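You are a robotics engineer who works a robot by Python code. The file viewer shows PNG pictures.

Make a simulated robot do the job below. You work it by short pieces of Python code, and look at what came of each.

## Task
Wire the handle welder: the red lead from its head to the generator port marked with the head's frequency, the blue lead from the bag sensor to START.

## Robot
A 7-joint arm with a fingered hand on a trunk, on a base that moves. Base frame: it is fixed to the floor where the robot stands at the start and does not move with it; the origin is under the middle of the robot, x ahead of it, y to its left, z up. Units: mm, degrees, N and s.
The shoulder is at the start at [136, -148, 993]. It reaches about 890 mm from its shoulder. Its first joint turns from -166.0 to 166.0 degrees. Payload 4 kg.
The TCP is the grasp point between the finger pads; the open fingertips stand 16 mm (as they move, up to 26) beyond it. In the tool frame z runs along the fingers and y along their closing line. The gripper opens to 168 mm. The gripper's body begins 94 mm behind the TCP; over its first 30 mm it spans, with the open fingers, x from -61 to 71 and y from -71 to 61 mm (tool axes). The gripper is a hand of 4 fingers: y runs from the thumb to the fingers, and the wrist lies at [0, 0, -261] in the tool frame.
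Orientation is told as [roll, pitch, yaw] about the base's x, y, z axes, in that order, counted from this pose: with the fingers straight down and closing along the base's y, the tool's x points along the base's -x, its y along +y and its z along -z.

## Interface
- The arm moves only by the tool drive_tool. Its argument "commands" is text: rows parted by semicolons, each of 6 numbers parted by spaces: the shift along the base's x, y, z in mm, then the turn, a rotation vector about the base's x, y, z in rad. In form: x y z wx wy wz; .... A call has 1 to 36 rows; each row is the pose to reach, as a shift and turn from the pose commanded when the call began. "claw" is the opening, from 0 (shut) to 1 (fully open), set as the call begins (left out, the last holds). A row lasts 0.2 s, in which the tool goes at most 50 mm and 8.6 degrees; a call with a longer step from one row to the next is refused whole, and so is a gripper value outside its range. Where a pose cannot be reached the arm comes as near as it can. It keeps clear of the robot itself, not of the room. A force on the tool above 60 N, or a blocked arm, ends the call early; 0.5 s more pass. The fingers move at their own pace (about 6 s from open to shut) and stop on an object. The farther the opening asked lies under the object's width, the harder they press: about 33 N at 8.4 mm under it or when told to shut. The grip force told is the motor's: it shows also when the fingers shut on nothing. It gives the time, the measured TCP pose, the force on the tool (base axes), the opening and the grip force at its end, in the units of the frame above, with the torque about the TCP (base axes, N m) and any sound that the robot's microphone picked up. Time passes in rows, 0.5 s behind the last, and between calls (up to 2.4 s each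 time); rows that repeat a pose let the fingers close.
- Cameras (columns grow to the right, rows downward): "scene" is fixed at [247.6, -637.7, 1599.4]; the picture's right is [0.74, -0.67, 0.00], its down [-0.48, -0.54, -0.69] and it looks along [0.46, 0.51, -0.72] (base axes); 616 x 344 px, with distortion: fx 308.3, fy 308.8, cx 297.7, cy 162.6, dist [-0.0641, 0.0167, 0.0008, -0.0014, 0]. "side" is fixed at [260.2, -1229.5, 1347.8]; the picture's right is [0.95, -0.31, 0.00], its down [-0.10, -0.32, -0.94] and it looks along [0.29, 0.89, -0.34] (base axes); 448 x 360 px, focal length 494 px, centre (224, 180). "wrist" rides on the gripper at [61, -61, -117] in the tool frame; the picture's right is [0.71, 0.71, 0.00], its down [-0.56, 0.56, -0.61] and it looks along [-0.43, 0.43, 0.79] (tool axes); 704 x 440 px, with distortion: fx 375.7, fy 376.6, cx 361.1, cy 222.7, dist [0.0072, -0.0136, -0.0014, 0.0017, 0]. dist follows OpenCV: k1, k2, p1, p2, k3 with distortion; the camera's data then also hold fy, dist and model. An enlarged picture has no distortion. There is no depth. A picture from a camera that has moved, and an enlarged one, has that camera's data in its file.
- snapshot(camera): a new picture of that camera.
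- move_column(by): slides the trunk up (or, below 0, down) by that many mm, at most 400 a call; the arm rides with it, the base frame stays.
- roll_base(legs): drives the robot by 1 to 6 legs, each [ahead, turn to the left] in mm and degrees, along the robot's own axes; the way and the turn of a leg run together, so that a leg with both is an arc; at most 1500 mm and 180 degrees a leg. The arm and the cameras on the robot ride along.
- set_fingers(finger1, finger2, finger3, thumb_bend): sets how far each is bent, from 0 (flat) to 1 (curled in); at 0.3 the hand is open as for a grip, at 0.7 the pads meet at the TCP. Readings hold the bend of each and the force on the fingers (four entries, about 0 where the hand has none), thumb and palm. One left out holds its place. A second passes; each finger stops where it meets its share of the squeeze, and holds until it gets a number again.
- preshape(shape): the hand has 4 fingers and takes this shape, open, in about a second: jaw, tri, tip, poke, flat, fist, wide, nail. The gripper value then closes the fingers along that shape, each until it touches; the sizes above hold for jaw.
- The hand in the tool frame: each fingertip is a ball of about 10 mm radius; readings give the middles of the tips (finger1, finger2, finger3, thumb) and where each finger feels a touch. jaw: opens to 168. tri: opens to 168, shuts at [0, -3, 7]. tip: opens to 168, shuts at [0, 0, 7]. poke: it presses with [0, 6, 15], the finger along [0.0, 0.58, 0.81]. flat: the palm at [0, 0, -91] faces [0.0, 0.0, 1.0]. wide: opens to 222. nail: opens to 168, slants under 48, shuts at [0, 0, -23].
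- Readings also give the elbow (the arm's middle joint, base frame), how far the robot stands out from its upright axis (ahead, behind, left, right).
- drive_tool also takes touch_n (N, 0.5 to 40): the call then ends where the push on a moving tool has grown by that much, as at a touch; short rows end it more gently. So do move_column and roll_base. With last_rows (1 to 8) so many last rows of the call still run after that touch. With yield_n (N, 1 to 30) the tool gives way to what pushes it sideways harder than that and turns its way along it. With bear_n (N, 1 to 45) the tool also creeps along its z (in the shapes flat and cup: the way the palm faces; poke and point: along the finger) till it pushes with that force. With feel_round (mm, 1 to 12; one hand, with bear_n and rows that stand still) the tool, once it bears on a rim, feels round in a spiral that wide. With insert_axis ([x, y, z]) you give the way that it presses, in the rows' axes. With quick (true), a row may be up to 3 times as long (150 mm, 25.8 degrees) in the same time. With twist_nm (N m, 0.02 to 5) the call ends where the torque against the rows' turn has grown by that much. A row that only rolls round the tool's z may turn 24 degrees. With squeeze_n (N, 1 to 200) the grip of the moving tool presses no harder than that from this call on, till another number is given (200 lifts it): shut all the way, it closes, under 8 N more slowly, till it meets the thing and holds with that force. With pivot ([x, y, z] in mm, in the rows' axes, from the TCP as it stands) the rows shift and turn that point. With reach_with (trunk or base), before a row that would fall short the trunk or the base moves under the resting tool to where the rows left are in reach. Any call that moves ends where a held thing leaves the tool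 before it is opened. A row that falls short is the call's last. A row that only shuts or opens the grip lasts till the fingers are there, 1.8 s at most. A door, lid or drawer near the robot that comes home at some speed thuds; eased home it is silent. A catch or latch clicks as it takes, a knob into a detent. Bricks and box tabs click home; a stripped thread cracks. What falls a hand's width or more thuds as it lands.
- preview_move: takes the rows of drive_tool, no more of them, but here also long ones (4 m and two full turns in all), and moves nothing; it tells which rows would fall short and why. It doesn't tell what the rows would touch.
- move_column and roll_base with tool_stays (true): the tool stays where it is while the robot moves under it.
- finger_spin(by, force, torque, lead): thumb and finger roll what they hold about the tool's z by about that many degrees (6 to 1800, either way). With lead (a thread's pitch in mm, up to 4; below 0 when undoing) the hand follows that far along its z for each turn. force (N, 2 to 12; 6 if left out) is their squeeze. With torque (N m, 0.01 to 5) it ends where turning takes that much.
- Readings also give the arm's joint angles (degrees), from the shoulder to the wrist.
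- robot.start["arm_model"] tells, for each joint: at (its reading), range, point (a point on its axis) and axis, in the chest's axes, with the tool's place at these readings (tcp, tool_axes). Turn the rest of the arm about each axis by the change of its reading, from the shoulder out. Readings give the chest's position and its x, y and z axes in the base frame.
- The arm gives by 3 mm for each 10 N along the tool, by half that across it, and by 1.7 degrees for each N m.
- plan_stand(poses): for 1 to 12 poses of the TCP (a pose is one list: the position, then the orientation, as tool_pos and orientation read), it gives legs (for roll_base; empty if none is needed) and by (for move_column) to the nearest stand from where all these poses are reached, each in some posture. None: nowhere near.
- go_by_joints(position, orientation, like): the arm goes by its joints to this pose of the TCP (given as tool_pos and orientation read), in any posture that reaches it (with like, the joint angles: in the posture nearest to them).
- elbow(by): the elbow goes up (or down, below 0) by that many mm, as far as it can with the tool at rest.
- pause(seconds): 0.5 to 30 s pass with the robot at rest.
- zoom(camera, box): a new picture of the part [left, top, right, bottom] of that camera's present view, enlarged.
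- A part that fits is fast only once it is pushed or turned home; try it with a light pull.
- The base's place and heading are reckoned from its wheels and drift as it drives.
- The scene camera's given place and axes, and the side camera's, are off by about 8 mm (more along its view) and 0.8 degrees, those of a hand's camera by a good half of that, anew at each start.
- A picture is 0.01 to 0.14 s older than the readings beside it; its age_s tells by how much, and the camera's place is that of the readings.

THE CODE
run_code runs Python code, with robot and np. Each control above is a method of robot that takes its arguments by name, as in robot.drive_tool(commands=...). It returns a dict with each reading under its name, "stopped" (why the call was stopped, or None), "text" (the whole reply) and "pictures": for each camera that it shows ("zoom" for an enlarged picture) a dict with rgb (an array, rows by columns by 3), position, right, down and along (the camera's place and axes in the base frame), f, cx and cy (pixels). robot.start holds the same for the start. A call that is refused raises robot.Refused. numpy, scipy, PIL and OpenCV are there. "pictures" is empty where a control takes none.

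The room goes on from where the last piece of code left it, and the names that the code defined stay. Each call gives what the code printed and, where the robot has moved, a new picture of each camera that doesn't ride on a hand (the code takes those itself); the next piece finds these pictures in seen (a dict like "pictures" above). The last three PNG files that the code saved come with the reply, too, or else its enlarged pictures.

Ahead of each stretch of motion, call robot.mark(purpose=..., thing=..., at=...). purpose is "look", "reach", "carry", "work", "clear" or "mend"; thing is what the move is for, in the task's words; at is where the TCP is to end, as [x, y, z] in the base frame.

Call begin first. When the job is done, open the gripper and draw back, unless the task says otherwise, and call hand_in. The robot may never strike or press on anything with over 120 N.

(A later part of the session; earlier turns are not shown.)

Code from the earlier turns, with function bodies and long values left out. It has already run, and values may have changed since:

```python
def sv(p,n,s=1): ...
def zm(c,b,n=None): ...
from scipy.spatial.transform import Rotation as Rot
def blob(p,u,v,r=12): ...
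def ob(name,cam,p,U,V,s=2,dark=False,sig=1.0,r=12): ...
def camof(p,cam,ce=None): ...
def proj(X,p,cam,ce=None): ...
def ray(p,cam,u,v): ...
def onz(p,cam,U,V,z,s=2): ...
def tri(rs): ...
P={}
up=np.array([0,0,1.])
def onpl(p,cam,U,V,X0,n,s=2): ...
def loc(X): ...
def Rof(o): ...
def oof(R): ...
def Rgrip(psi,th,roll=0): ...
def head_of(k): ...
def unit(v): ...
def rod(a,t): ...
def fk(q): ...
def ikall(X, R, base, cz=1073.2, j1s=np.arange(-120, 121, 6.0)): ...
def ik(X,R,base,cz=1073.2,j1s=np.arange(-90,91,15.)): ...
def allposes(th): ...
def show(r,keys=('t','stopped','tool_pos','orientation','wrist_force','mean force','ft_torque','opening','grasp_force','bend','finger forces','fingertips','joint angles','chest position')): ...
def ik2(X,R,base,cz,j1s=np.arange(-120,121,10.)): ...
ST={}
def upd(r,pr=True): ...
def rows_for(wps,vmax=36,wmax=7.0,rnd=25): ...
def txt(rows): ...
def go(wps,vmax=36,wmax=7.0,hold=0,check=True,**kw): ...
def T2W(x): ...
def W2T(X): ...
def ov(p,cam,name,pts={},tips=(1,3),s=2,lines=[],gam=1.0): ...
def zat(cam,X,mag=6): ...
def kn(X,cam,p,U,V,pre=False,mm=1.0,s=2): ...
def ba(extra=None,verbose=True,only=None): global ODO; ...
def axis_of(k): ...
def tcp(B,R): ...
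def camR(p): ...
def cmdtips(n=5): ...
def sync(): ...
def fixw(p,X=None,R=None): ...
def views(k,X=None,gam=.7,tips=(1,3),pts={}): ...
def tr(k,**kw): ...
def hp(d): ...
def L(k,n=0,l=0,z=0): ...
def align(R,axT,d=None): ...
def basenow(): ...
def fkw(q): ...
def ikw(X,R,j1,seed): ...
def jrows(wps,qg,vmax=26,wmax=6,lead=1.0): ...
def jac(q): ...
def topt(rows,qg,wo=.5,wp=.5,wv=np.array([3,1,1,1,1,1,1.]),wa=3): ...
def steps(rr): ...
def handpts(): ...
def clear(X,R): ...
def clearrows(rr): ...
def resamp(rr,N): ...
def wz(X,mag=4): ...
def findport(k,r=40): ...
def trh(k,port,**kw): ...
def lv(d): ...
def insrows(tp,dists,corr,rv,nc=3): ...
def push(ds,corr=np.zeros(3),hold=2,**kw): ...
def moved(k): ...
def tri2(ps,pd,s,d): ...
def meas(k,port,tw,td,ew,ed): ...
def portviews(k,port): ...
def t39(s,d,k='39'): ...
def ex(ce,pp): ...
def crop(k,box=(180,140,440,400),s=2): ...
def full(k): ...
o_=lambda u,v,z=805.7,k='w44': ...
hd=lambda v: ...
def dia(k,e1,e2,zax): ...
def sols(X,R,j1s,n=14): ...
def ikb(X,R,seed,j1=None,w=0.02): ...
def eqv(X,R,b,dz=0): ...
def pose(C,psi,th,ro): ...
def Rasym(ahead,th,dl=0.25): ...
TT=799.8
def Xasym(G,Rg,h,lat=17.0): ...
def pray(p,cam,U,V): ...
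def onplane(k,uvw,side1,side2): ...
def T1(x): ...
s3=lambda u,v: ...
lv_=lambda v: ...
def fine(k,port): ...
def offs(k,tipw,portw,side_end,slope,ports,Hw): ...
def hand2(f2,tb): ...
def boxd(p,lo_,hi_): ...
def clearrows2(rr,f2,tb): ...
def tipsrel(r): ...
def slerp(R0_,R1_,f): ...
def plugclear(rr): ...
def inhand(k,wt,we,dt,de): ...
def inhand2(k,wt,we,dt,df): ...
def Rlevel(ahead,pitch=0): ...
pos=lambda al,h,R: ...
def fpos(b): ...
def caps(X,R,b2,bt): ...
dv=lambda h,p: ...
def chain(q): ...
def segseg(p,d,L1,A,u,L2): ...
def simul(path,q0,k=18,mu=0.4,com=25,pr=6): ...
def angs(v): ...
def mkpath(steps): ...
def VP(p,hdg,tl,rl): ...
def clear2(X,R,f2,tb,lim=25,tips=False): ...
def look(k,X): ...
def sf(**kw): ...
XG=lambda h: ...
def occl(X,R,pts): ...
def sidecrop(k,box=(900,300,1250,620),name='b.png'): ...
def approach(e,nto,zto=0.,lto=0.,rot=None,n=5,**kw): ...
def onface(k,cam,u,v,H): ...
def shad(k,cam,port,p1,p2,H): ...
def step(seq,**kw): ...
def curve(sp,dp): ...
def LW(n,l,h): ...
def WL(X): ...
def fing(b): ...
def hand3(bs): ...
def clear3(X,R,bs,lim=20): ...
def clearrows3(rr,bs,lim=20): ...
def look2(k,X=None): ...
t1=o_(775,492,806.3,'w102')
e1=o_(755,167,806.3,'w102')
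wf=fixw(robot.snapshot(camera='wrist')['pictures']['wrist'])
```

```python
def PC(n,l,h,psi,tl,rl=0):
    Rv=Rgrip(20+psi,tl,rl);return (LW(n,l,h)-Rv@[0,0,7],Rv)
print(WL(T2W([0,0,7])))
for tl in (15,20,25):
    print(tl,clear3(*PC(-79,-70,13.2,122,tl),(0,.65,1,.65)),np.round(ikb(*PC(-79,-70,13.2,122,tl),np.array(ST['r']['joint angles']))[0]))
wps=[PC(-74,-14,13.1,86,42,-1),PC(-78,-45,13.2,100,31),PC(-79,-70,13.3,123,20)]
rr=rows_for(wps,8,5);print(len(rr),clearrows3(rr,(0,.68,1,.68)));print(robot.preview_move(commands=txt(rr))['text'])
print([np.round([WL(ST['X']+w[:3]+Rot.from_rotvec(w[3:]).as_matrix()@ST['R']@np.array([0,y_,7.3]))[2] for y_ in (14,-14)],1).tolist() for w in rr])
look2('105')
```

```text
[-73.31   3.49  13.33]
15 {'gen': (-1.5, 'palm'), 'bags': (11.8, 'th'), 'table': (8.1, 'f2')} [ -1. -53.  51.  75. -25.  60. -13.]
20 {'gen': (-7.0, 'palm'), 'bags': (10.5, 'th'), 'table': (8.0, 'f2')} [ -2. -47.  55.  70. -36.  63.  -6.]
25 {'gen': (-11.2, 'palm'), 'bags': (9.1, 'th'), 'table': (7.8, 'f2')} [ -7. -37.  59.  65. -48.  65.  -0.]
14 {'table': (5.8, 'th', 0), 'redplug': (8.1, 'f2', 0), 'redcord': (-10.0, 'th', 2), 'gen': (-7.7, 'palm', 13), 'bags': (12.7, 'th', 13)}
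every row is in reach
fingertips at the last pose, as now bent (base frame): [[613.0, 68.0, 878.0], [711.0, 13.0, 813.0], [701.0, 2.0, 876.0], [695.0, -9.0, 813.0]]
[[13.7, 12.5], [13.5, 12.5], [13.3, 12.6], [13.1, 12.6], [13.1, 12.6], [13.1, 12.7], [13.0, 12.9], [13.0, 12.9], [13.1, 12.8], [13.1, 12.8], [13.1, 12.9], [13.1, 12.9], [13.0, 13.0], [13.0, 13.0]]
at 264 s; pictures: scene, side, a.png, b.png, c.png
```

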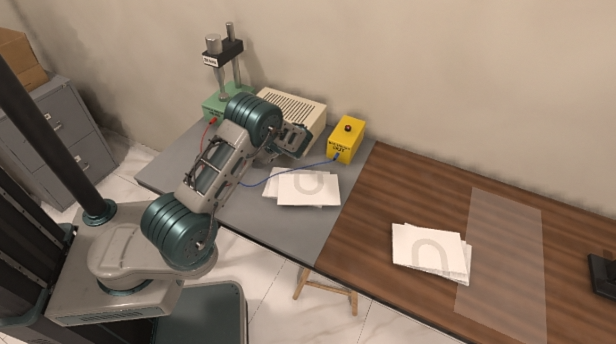

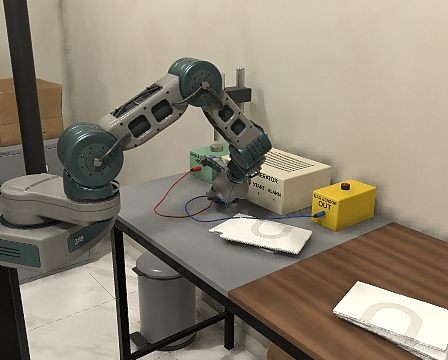

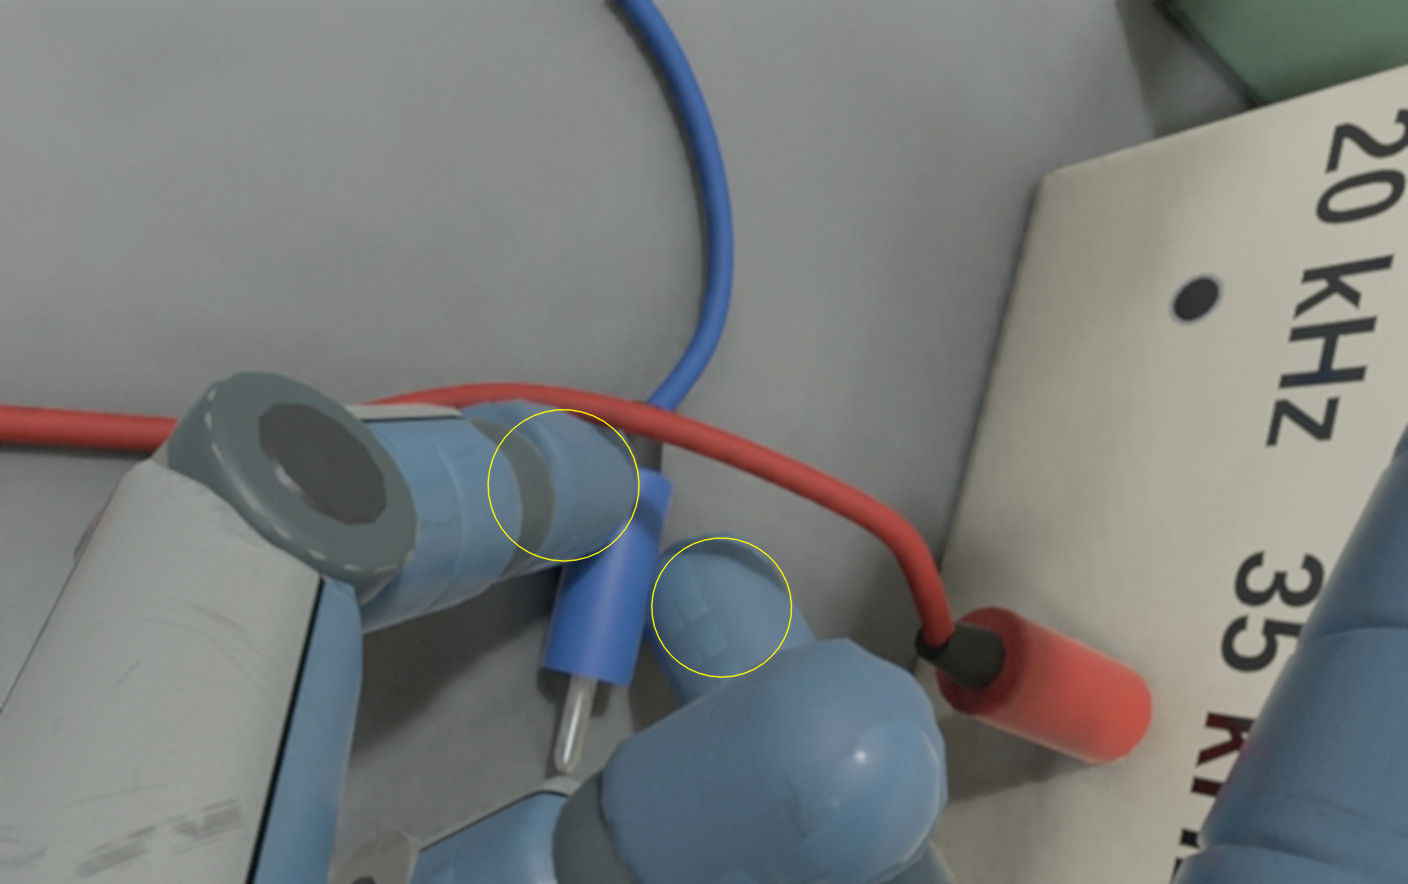

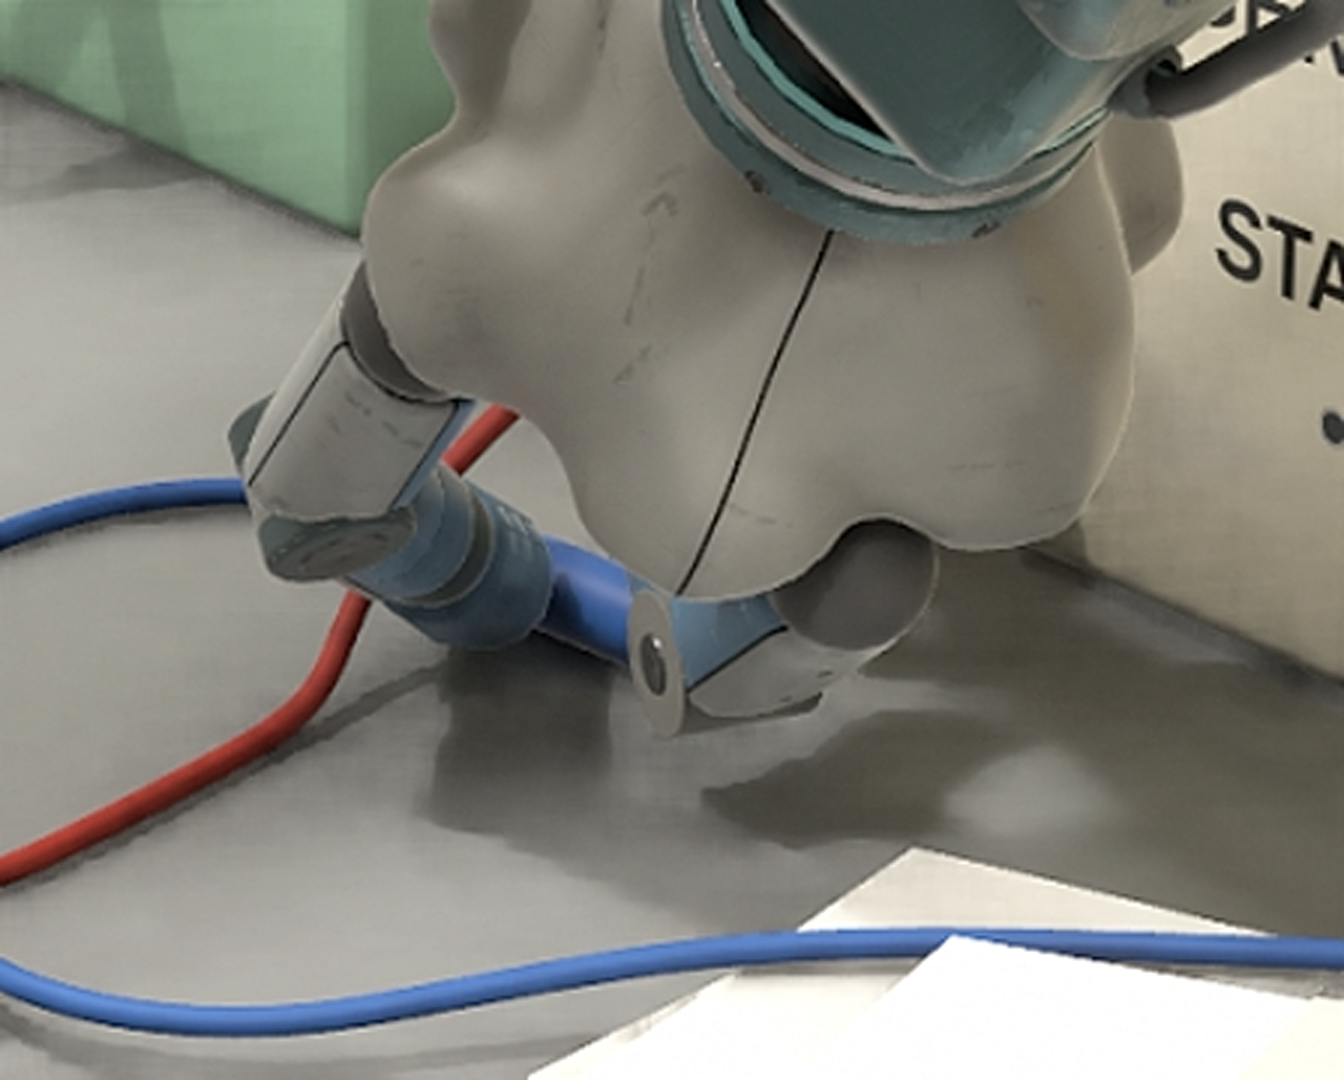

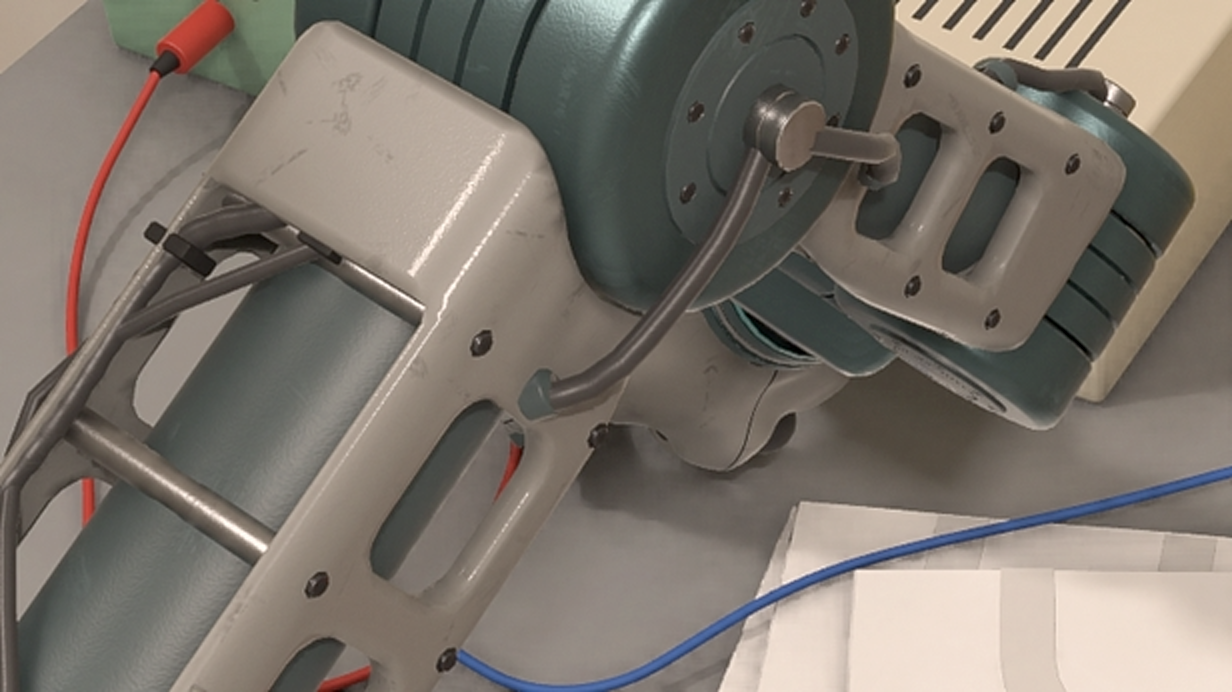

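```python
r=sf(finger2=0.692)
wps=[PC(-75,-14,13.2,84,40,-1),PC(-81,-45,13.6,98,24),PC(-86,-69,13.9,121,7)]
rr=rows_for(wps,8,5.5);print(len(rr),clearrows3(rr,(0,.68,1,.68)));print(robot.preview_move(commands=txt(rr))['text'])
print(clear3(*wps[-1],(0,.65,1,.65)),np.round(ikb(*wps[-1],np.array(ST['r']['joint angles']))[0]))
look2('105')
```

```text
{'finger2': 0.692} t 265.4 bend [0.0, 0.68, 1.0, 0.69] F [0.0, 4.8, 0.0, 0.0, 5.7, 0.0] f2 [-0.1 13.1  8. ] th [-0.2 -7.4  2.6] f3 [ 23.3   0.2 -52.7] dist 21.2 ['touch: [-, [-4.1, 6.5, 9.7], -, [-4.0, -3.1, 9.2]]']
14 {'table': (5.9, 'th', 0), 'redplug': (8.3, 'f2', 0), 'redcord': (-9.2, 'th', 2), 'gen': (11.5, 'palm', 6), 'bags': (18.0, 'th', 13)}
every row is in reach
fingertips at the last pose, as now bent (base frame): [[599.0, 77.0, 852.0], [703.0, 10.0, 813.0], [683.0, 9.0, 875.0], [691.0, -6.0, 818.0]]
{'gen': (15.8, 'palm'), 'bags': (16.1, 'th'), 'table': (9.0, 'f2')} [ -1. -59.  44.  86. -10.  53. -18.]
at 265 s; pictures: scene, side, a.png, b.png, c.png
```

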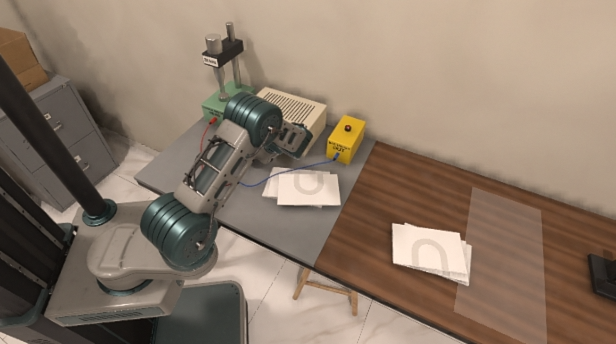

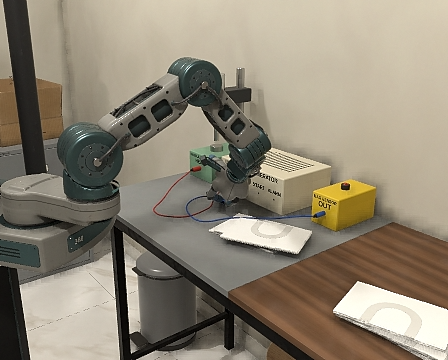

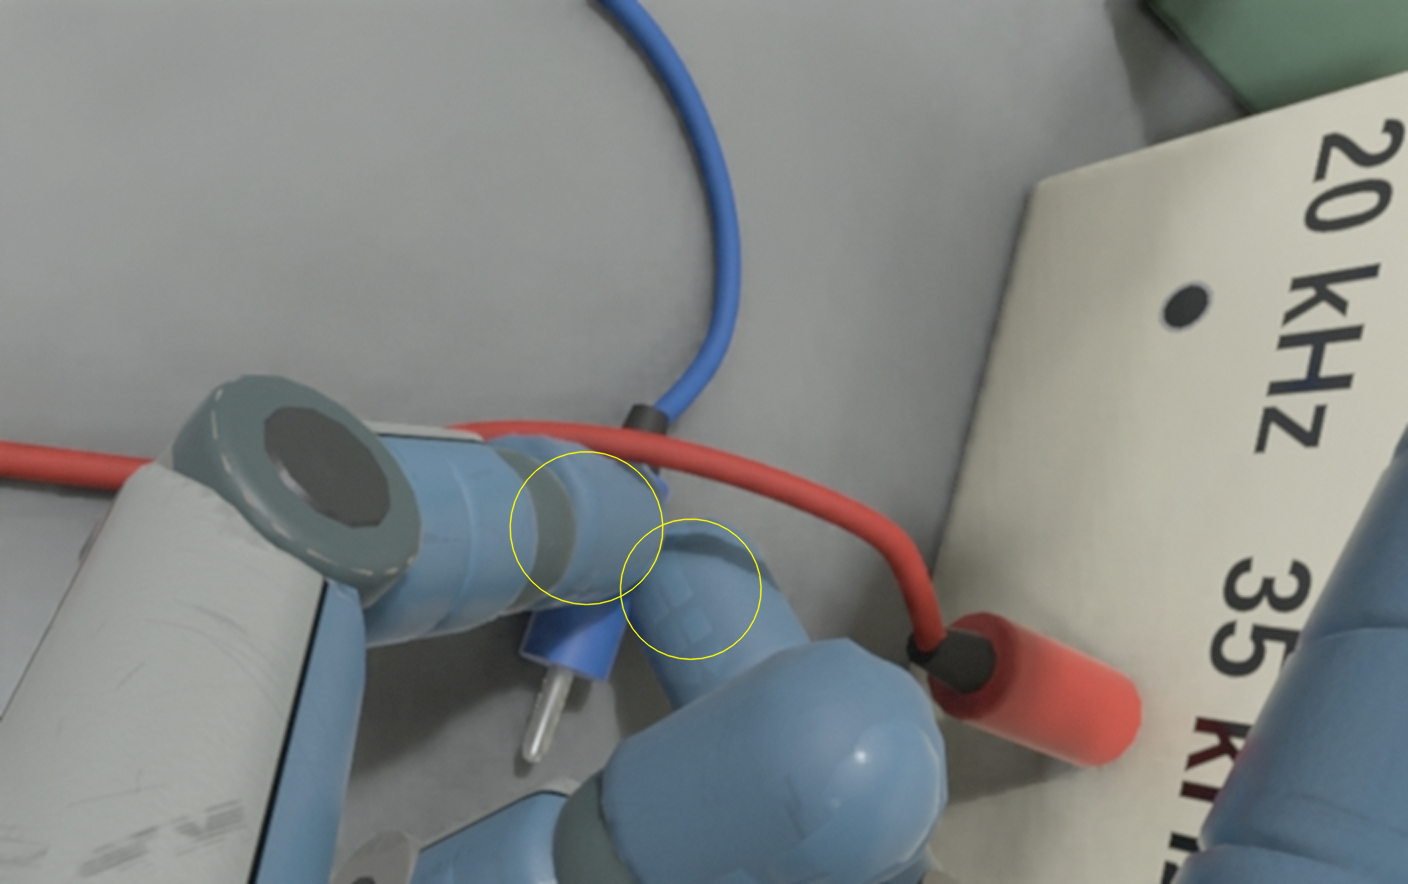

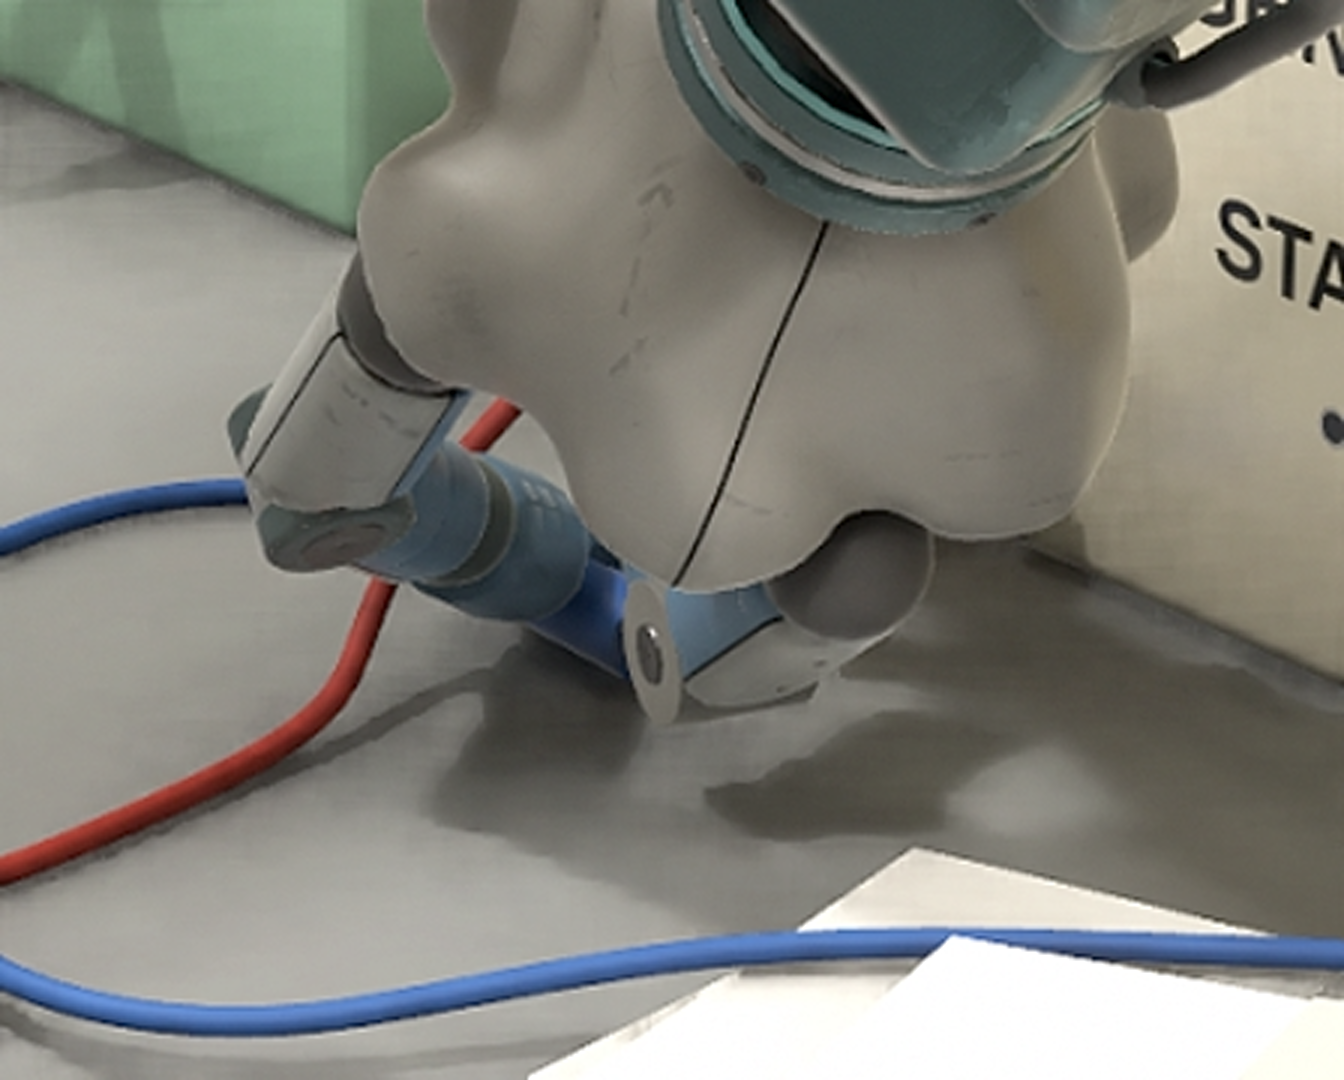

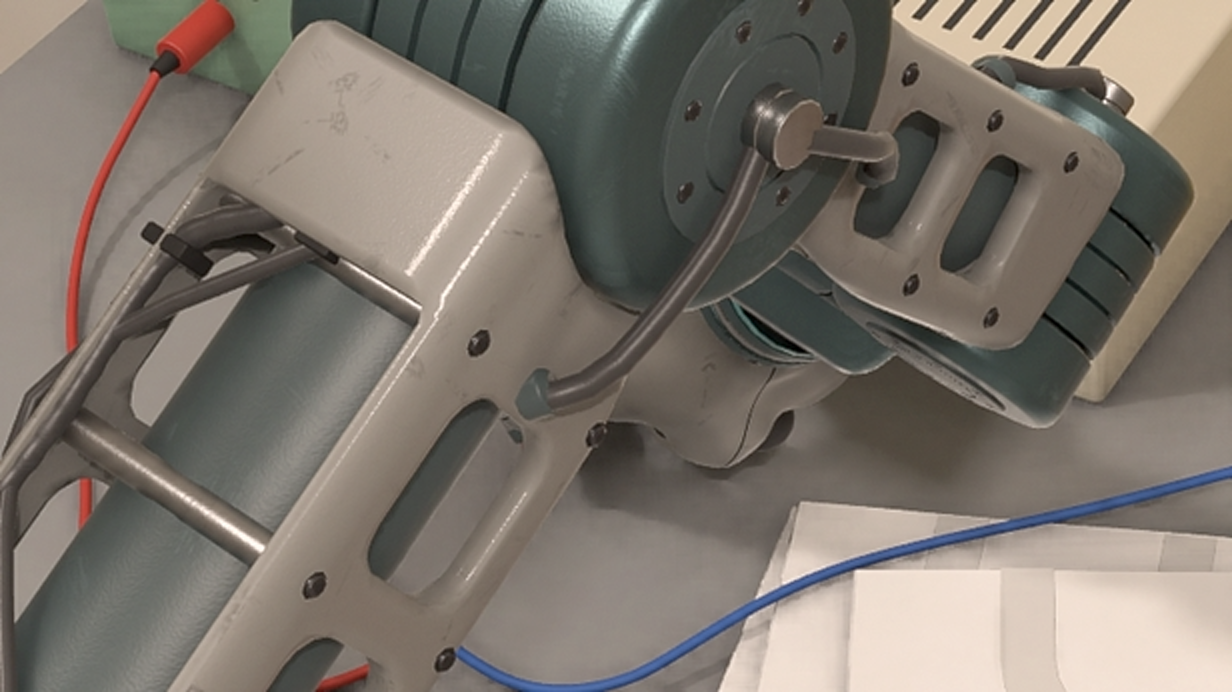

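```python
r=sf(finger2=0.684,thumb_bend=0.684)
```

```text
{'finger2': 0.684, 'thumb_bend': 0.684} t 266.7 bend [0.0, 0.67, 1.0, 0.68] F [0.0, 1.2, 0.1, 0.1, 1.8, 0.0] f2 [ 0.3 14.9  6.6] th [ -0.1 -12.2   5.7] f3 [ 23.3   0.2 -52.7] dist 27.1 ['touch: [-, [-4.3, 6.8, 7.7], -, [-0.8, -5.6, 11.5]]']
at 267 s; pictures: scene, side
```

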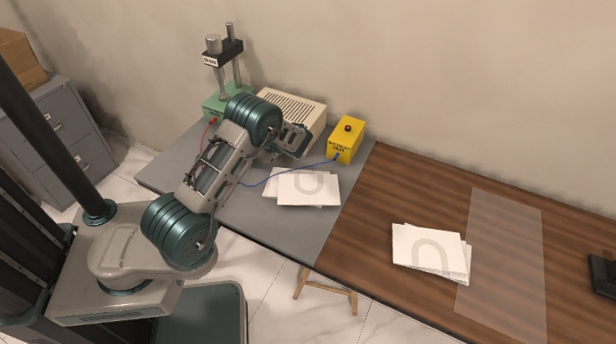

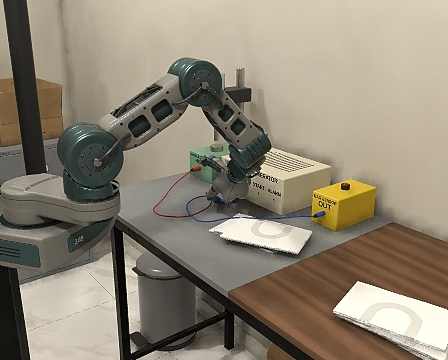

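```python
robot.mark(purpose='carry',thing='blue lead',at=[float(v) for v in np.round(PC(-86,-69,13.3,115,7)[0])])
wps=[PC(-75,-14,12.7,77,42,-0.5),PC(-81,-45,12.8,88,26)]
r=go(wps,8,4.5);sync();look2('106',LW(-75,-40,15))
```

```text
t: 268.2 | tool_pos: [691.5, 32.9, 817.8] | orientation: [0.8, 32.9, -76.3] | wrist_force: [0.4, -0.7, -0.3] | ft_torque: [-0.01, 0.0, -0.01] | opening: 113.8 | grasp_force: 0.1 | bend: [0.0, 0.67, 1.0, 0.67] | finger forces: [0.1, 0.3, 0.0, 0.1, 0.0, 0.0] | fingertips: [[126.8, 0.0, -15.6], [-0.5, 15.3, 7.3], [23.3, 0.2, -52.7], [-0.3, -11.9, 4.0]] | joint angles: [4.2, -50.0, 49.8, 88.9, -41.2, 34.5, 23.2] | joints allow a turn about the tool's z of: [160.0, -250.0] | robot x, y, heading: [132.4, -90.2, -35.1] | chest position: [131.4, -91.1, 1072.5] | stops so far: 1 | stopped in row 6: the held thing left the tool; the commanded pose is now the measured one
at 268 s; pictures: scene, side, a.png, b.png, c.png
```

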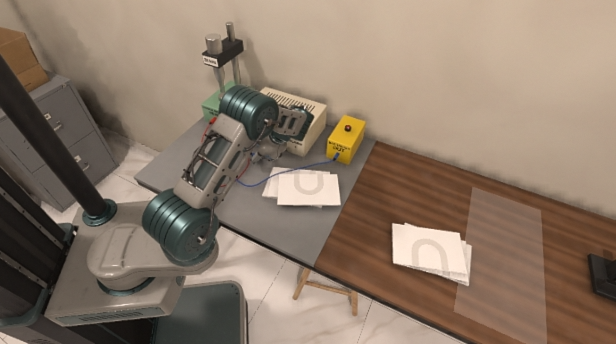

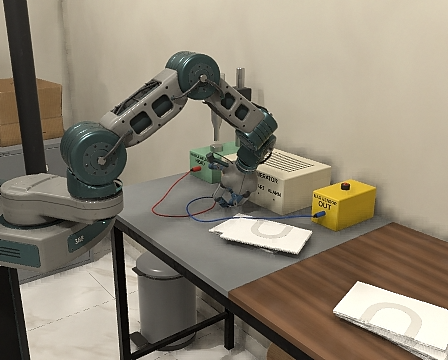

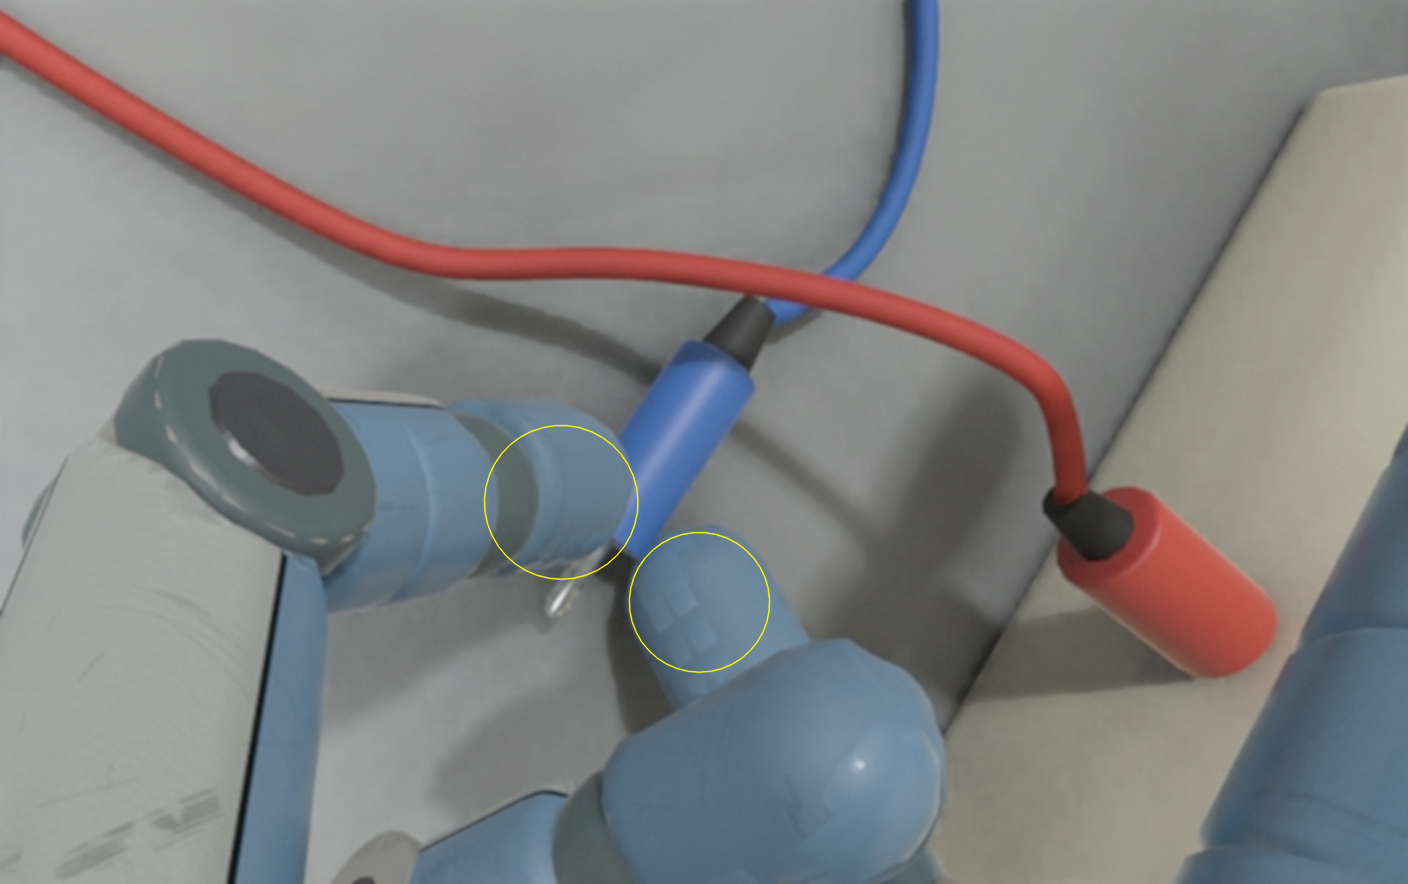

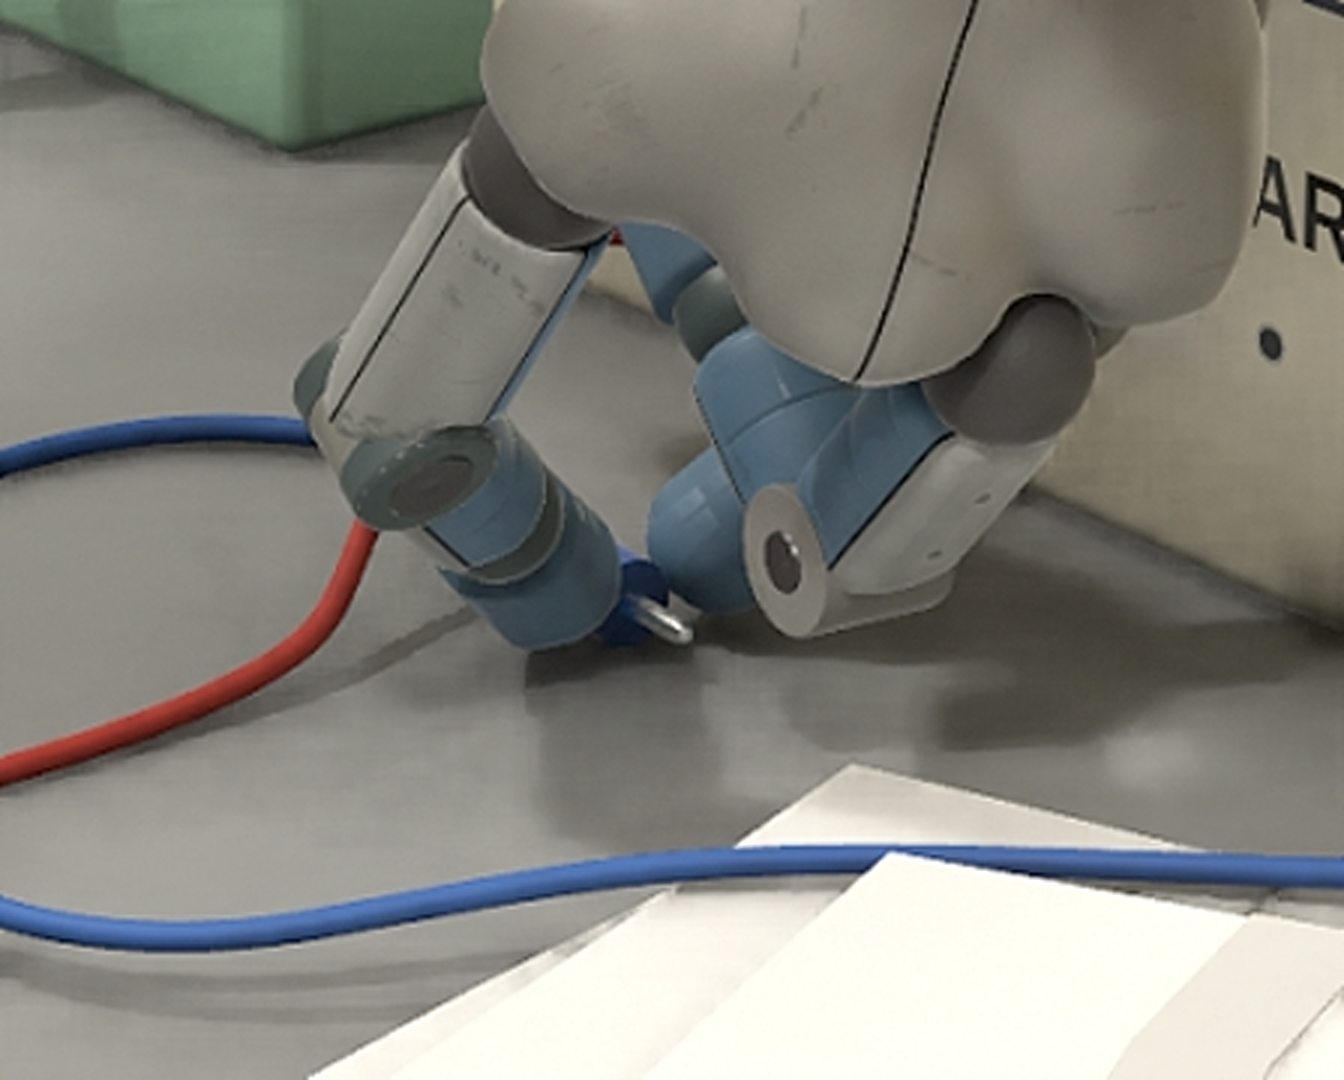

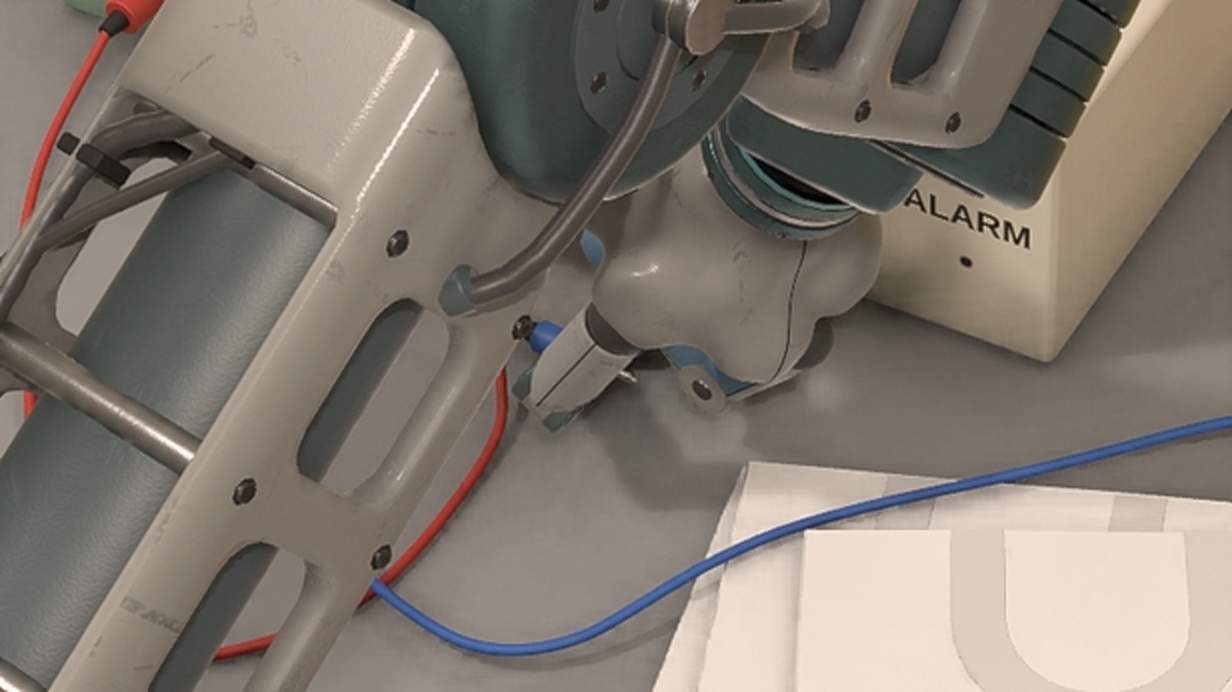

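```python
t1=o_(550,612,806.3,'w106');e1=o_(762,305,806.3,'w106');print(WL(t1),WL(e1),np.linalg.norm(t1-e1),hd(t1-e1)-20)
a=unit(e1-t1);t=np.cross(up,a);G=t1+35*a
Rg=Rgrip(hd(a),33,0)
robot.mark(purpose='mend',thing='blue lead',at=[float(v) for v in np.round(XG(12.2))])
r=sf(finger2=0.655,thumb_bend=0.655)
d_=XG(13.2)-ST['X'];rv=Rot.from_matrix(Rg@ST['R'].T).as_rotvec()
rows=[np.r_[d_*u_,rv*min(1,2*u_)] for u_ in (.1,.3,.52,.74,.92,1)]+[np.r_[d_-z_*up,rv] for z_ in (0.6,1.2,1.7)]
r=upd(robot.drive_tool(commands=txt(rows),touch_n=1.8));sync();tipsrel(r);look2('107',LW(-75,-40,15))
```

```text
[-80.41 -46.14   6.5 ] [-76.     7.37   6.5 ] 53.69169258638099 -94.71949118463264
{'finger2': 0.655, 'thumb_bend': 0.655} t 269.7 bend [0.0, 0.65, 1.0, 0.65] F [0.1, 0.0, 0.0, 0.0, 0.1, 0.0] f2 [ 0.2 19.8  6.7] th [ -0.5 -19.    5.8] f3 [ 23.3   0.2 -52.7] dist 38.8 []
t: 272.1 | tool_pos: [683.9, 53.6, 817.6] | orientation: [0.1, 32.8, -74.7] | wrist_force: [-0.1, -0.3, 1.0] | ft_torque: [-0.02, 0.01, -0.02] | opening: 114.9 | grasp_force: 0.9 | bend: [0.0, 0.65, 1.0, 0.65] | finger forces: [0.0, 1.4, 0.1, 0.0, 0.0, 0.1] | fingertips: [[126.8, 0.0, -15.6], [0.2, 19.8, 6.7], [23.3, 0.2, -52.7], [-0.2, -19.6, 6.3]] | touch: [-, [-5.7, 20.2, 17.6], -, -] | joint angles: [1.9, -49.9, 50.3, 87.9, -41.5, 35.1, 24.1] | joints allow a turn about the tool's z of: [160.0, -250.0] | robot x, y, heading: [132.4, -90.2, -35.1] | chest position: [131.2, -91.4, 1072.5] | stops so far: 1 | stopped in row 9: the force on the tool changed by as much as was asked; the commanded pose now lies on the row's line, as far along as the tool got
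1 [  0.4 -20.   12.3] [ -0.2 -20.6  12.4]
3 [-0.1 19.4 12.4] [-0.7 18.8 12.4]
gap 39.4
at 272 s; pictures: scene, side, a.png, b.png, c.png
```

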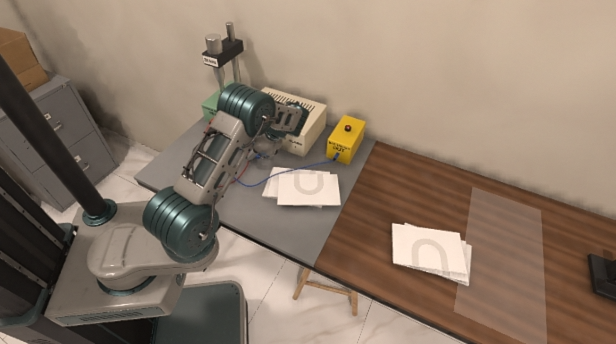

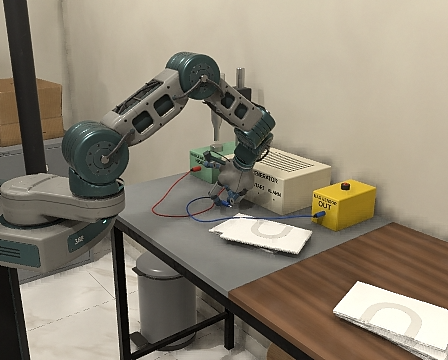

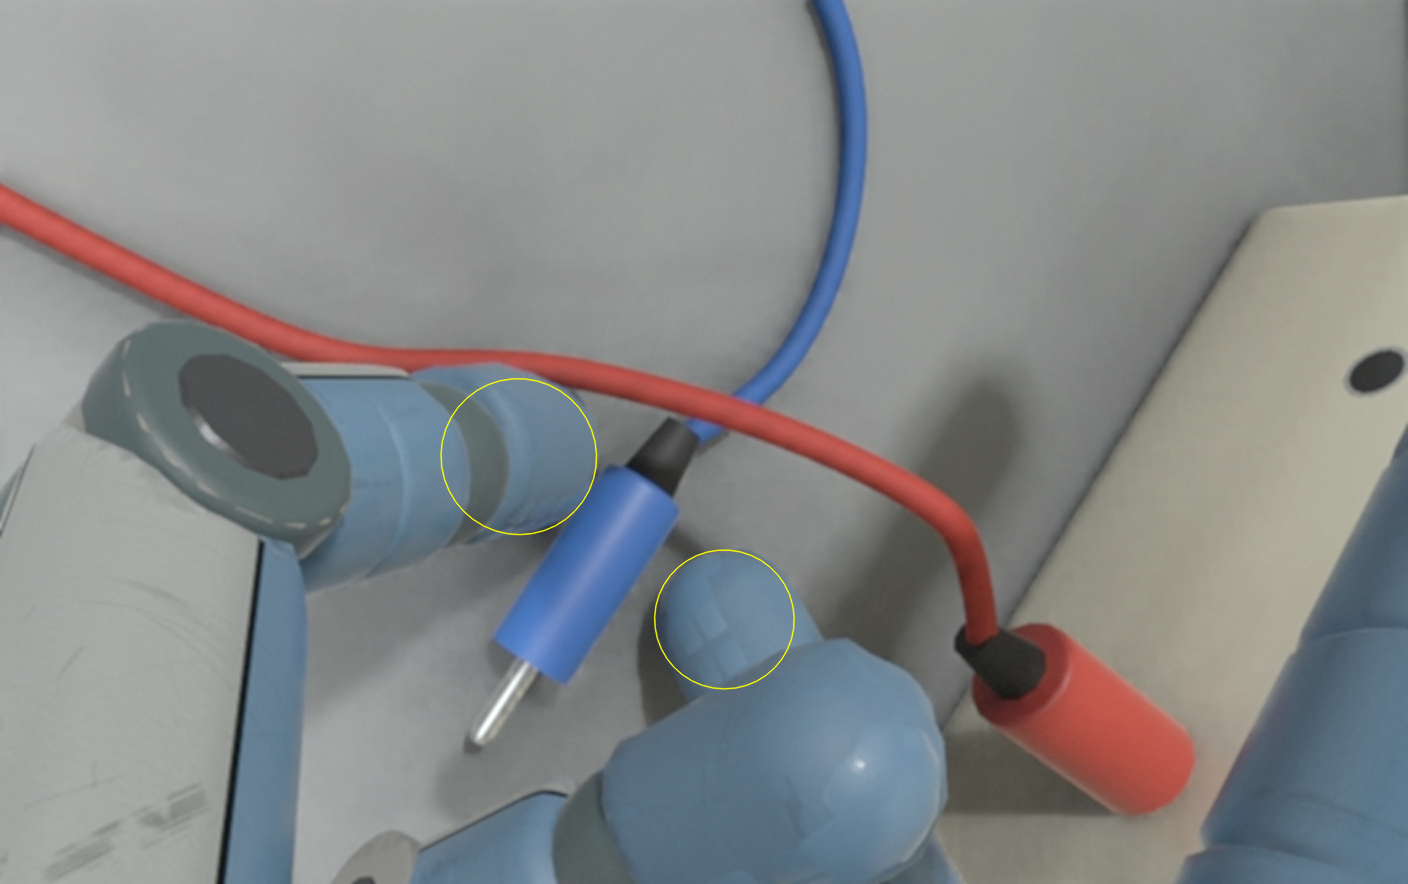

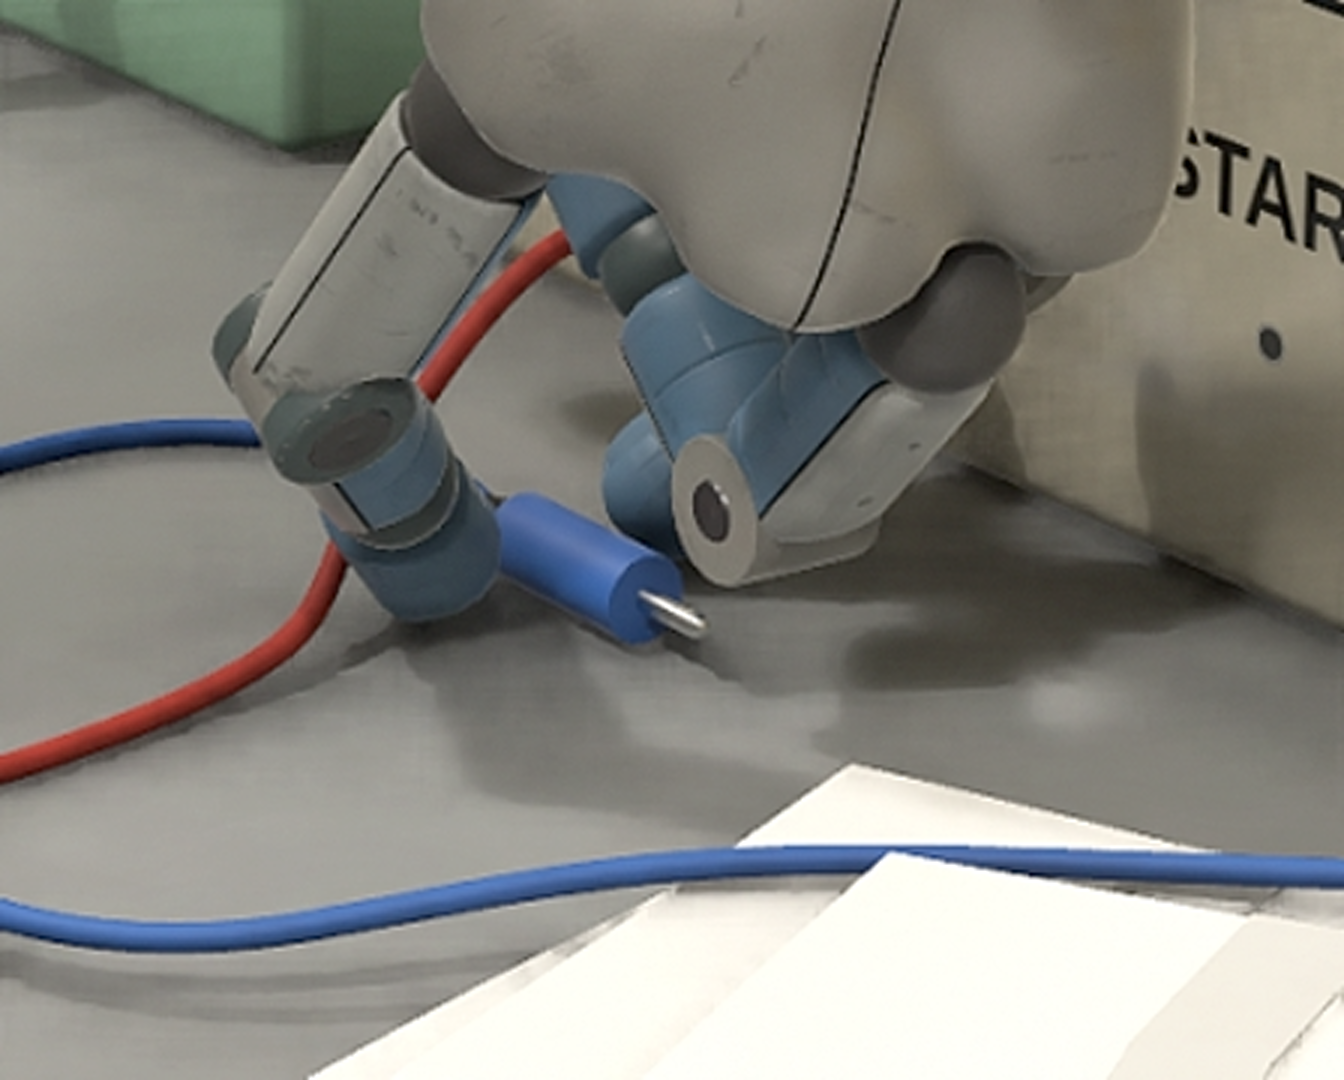

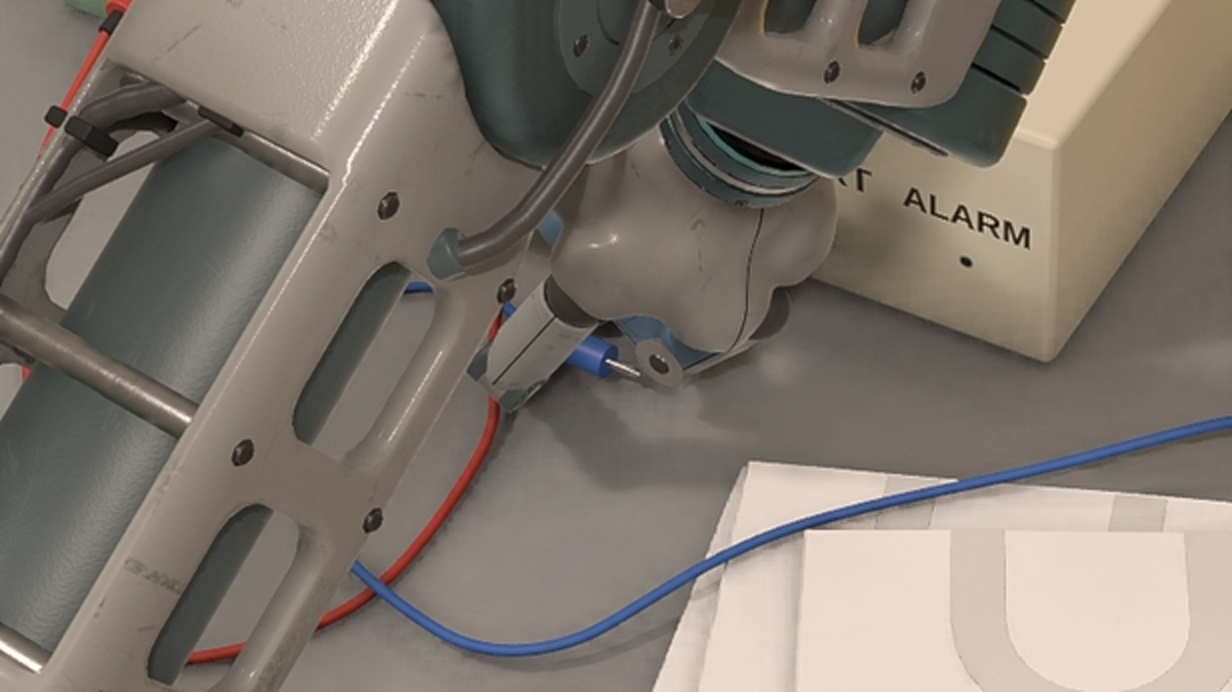

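```python
r=sf(finger2=0.683,thumb_bend=0.686);tipsrel(r)
h0=WL(T2W([0,0,7]))[2];print(h0)
robot.mark(purpose='carry',thing='blue lead',at=[float(v) for v in np.round(PC(-86,-66,13,120,7)[0])])
wps=[PC(-80,-34,h0,90,30)]
r=go(wps,6,4.5);sync();tipsrel(r);look2('108',LW(-75,-50,15))
```

```text
{'finger2': 0.683, 'thumb_bend': 0.686} t 273.4 bend [0.0, 0.66, 1.0, 0.69] F [0.1, 1.1, 0.0, 0.0, 0.4, 0.0] f2 [-0.1 18.3  7. ] th [ -0.4 -10.6   7.1] f3 [ 23.3   0.2 -52.7] dist 28.9 ['touch: [-, [-5.7, 17.2, 16.7], -, [-1.3, -2.9, 8.2]]']
1 [  0.5 -18.1  12. ] [ -0.3 -19.1  11.9]
3 [ 0.3 10.8 11.7] [-0.4  9.8 11.7]
gap 28.9
11.967479846196625
t: 275.5 | tool_pos: [689.4, 32.9, 818.5] | orientation: [0.0, 30.4, -69.8] | wrist_force: [0.0, 0.2, 2.3] | ft_torque: [0.0, -0.03, -0.02] | opening: 114.1 | grasp_force: 1.2 | bend: [0.0, 0.69, 1.0, 0.68] | finger forces: [0.1, 2.2, 0.1, 0.1, 1.2, 0.0] | fingertips: [[126.8, 0.0, -15.6], [-0.1, 11.8, 7.2], [23.3, 0.2, -52.7], [0.2, -14.9, 6.8]] | touch: [-, [-3.7, 6.1, 12.7], -, [-2.6, -7.1, 10.9]] | joint angles: [1.4, -47.9, 51.0, 84.6, -41.6, 41.2, 20.0] | joints allow a turn about the tool's z of: [170.0, -240.0] | robot x, y, heading: [132.4, -90.2, -35.1] | chest position: [131.3, -91.3, 1072.5] | stops so far: 1
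1 [-20.2 -11.5  12.4] [-21.6 -11.3  11.6]
3 [-22.4  15.1  12.9] [-23.8  15.3  12.1]
gap 26.7
at 275 s; pictures: scene, side, a.png, b.png, c.png
```

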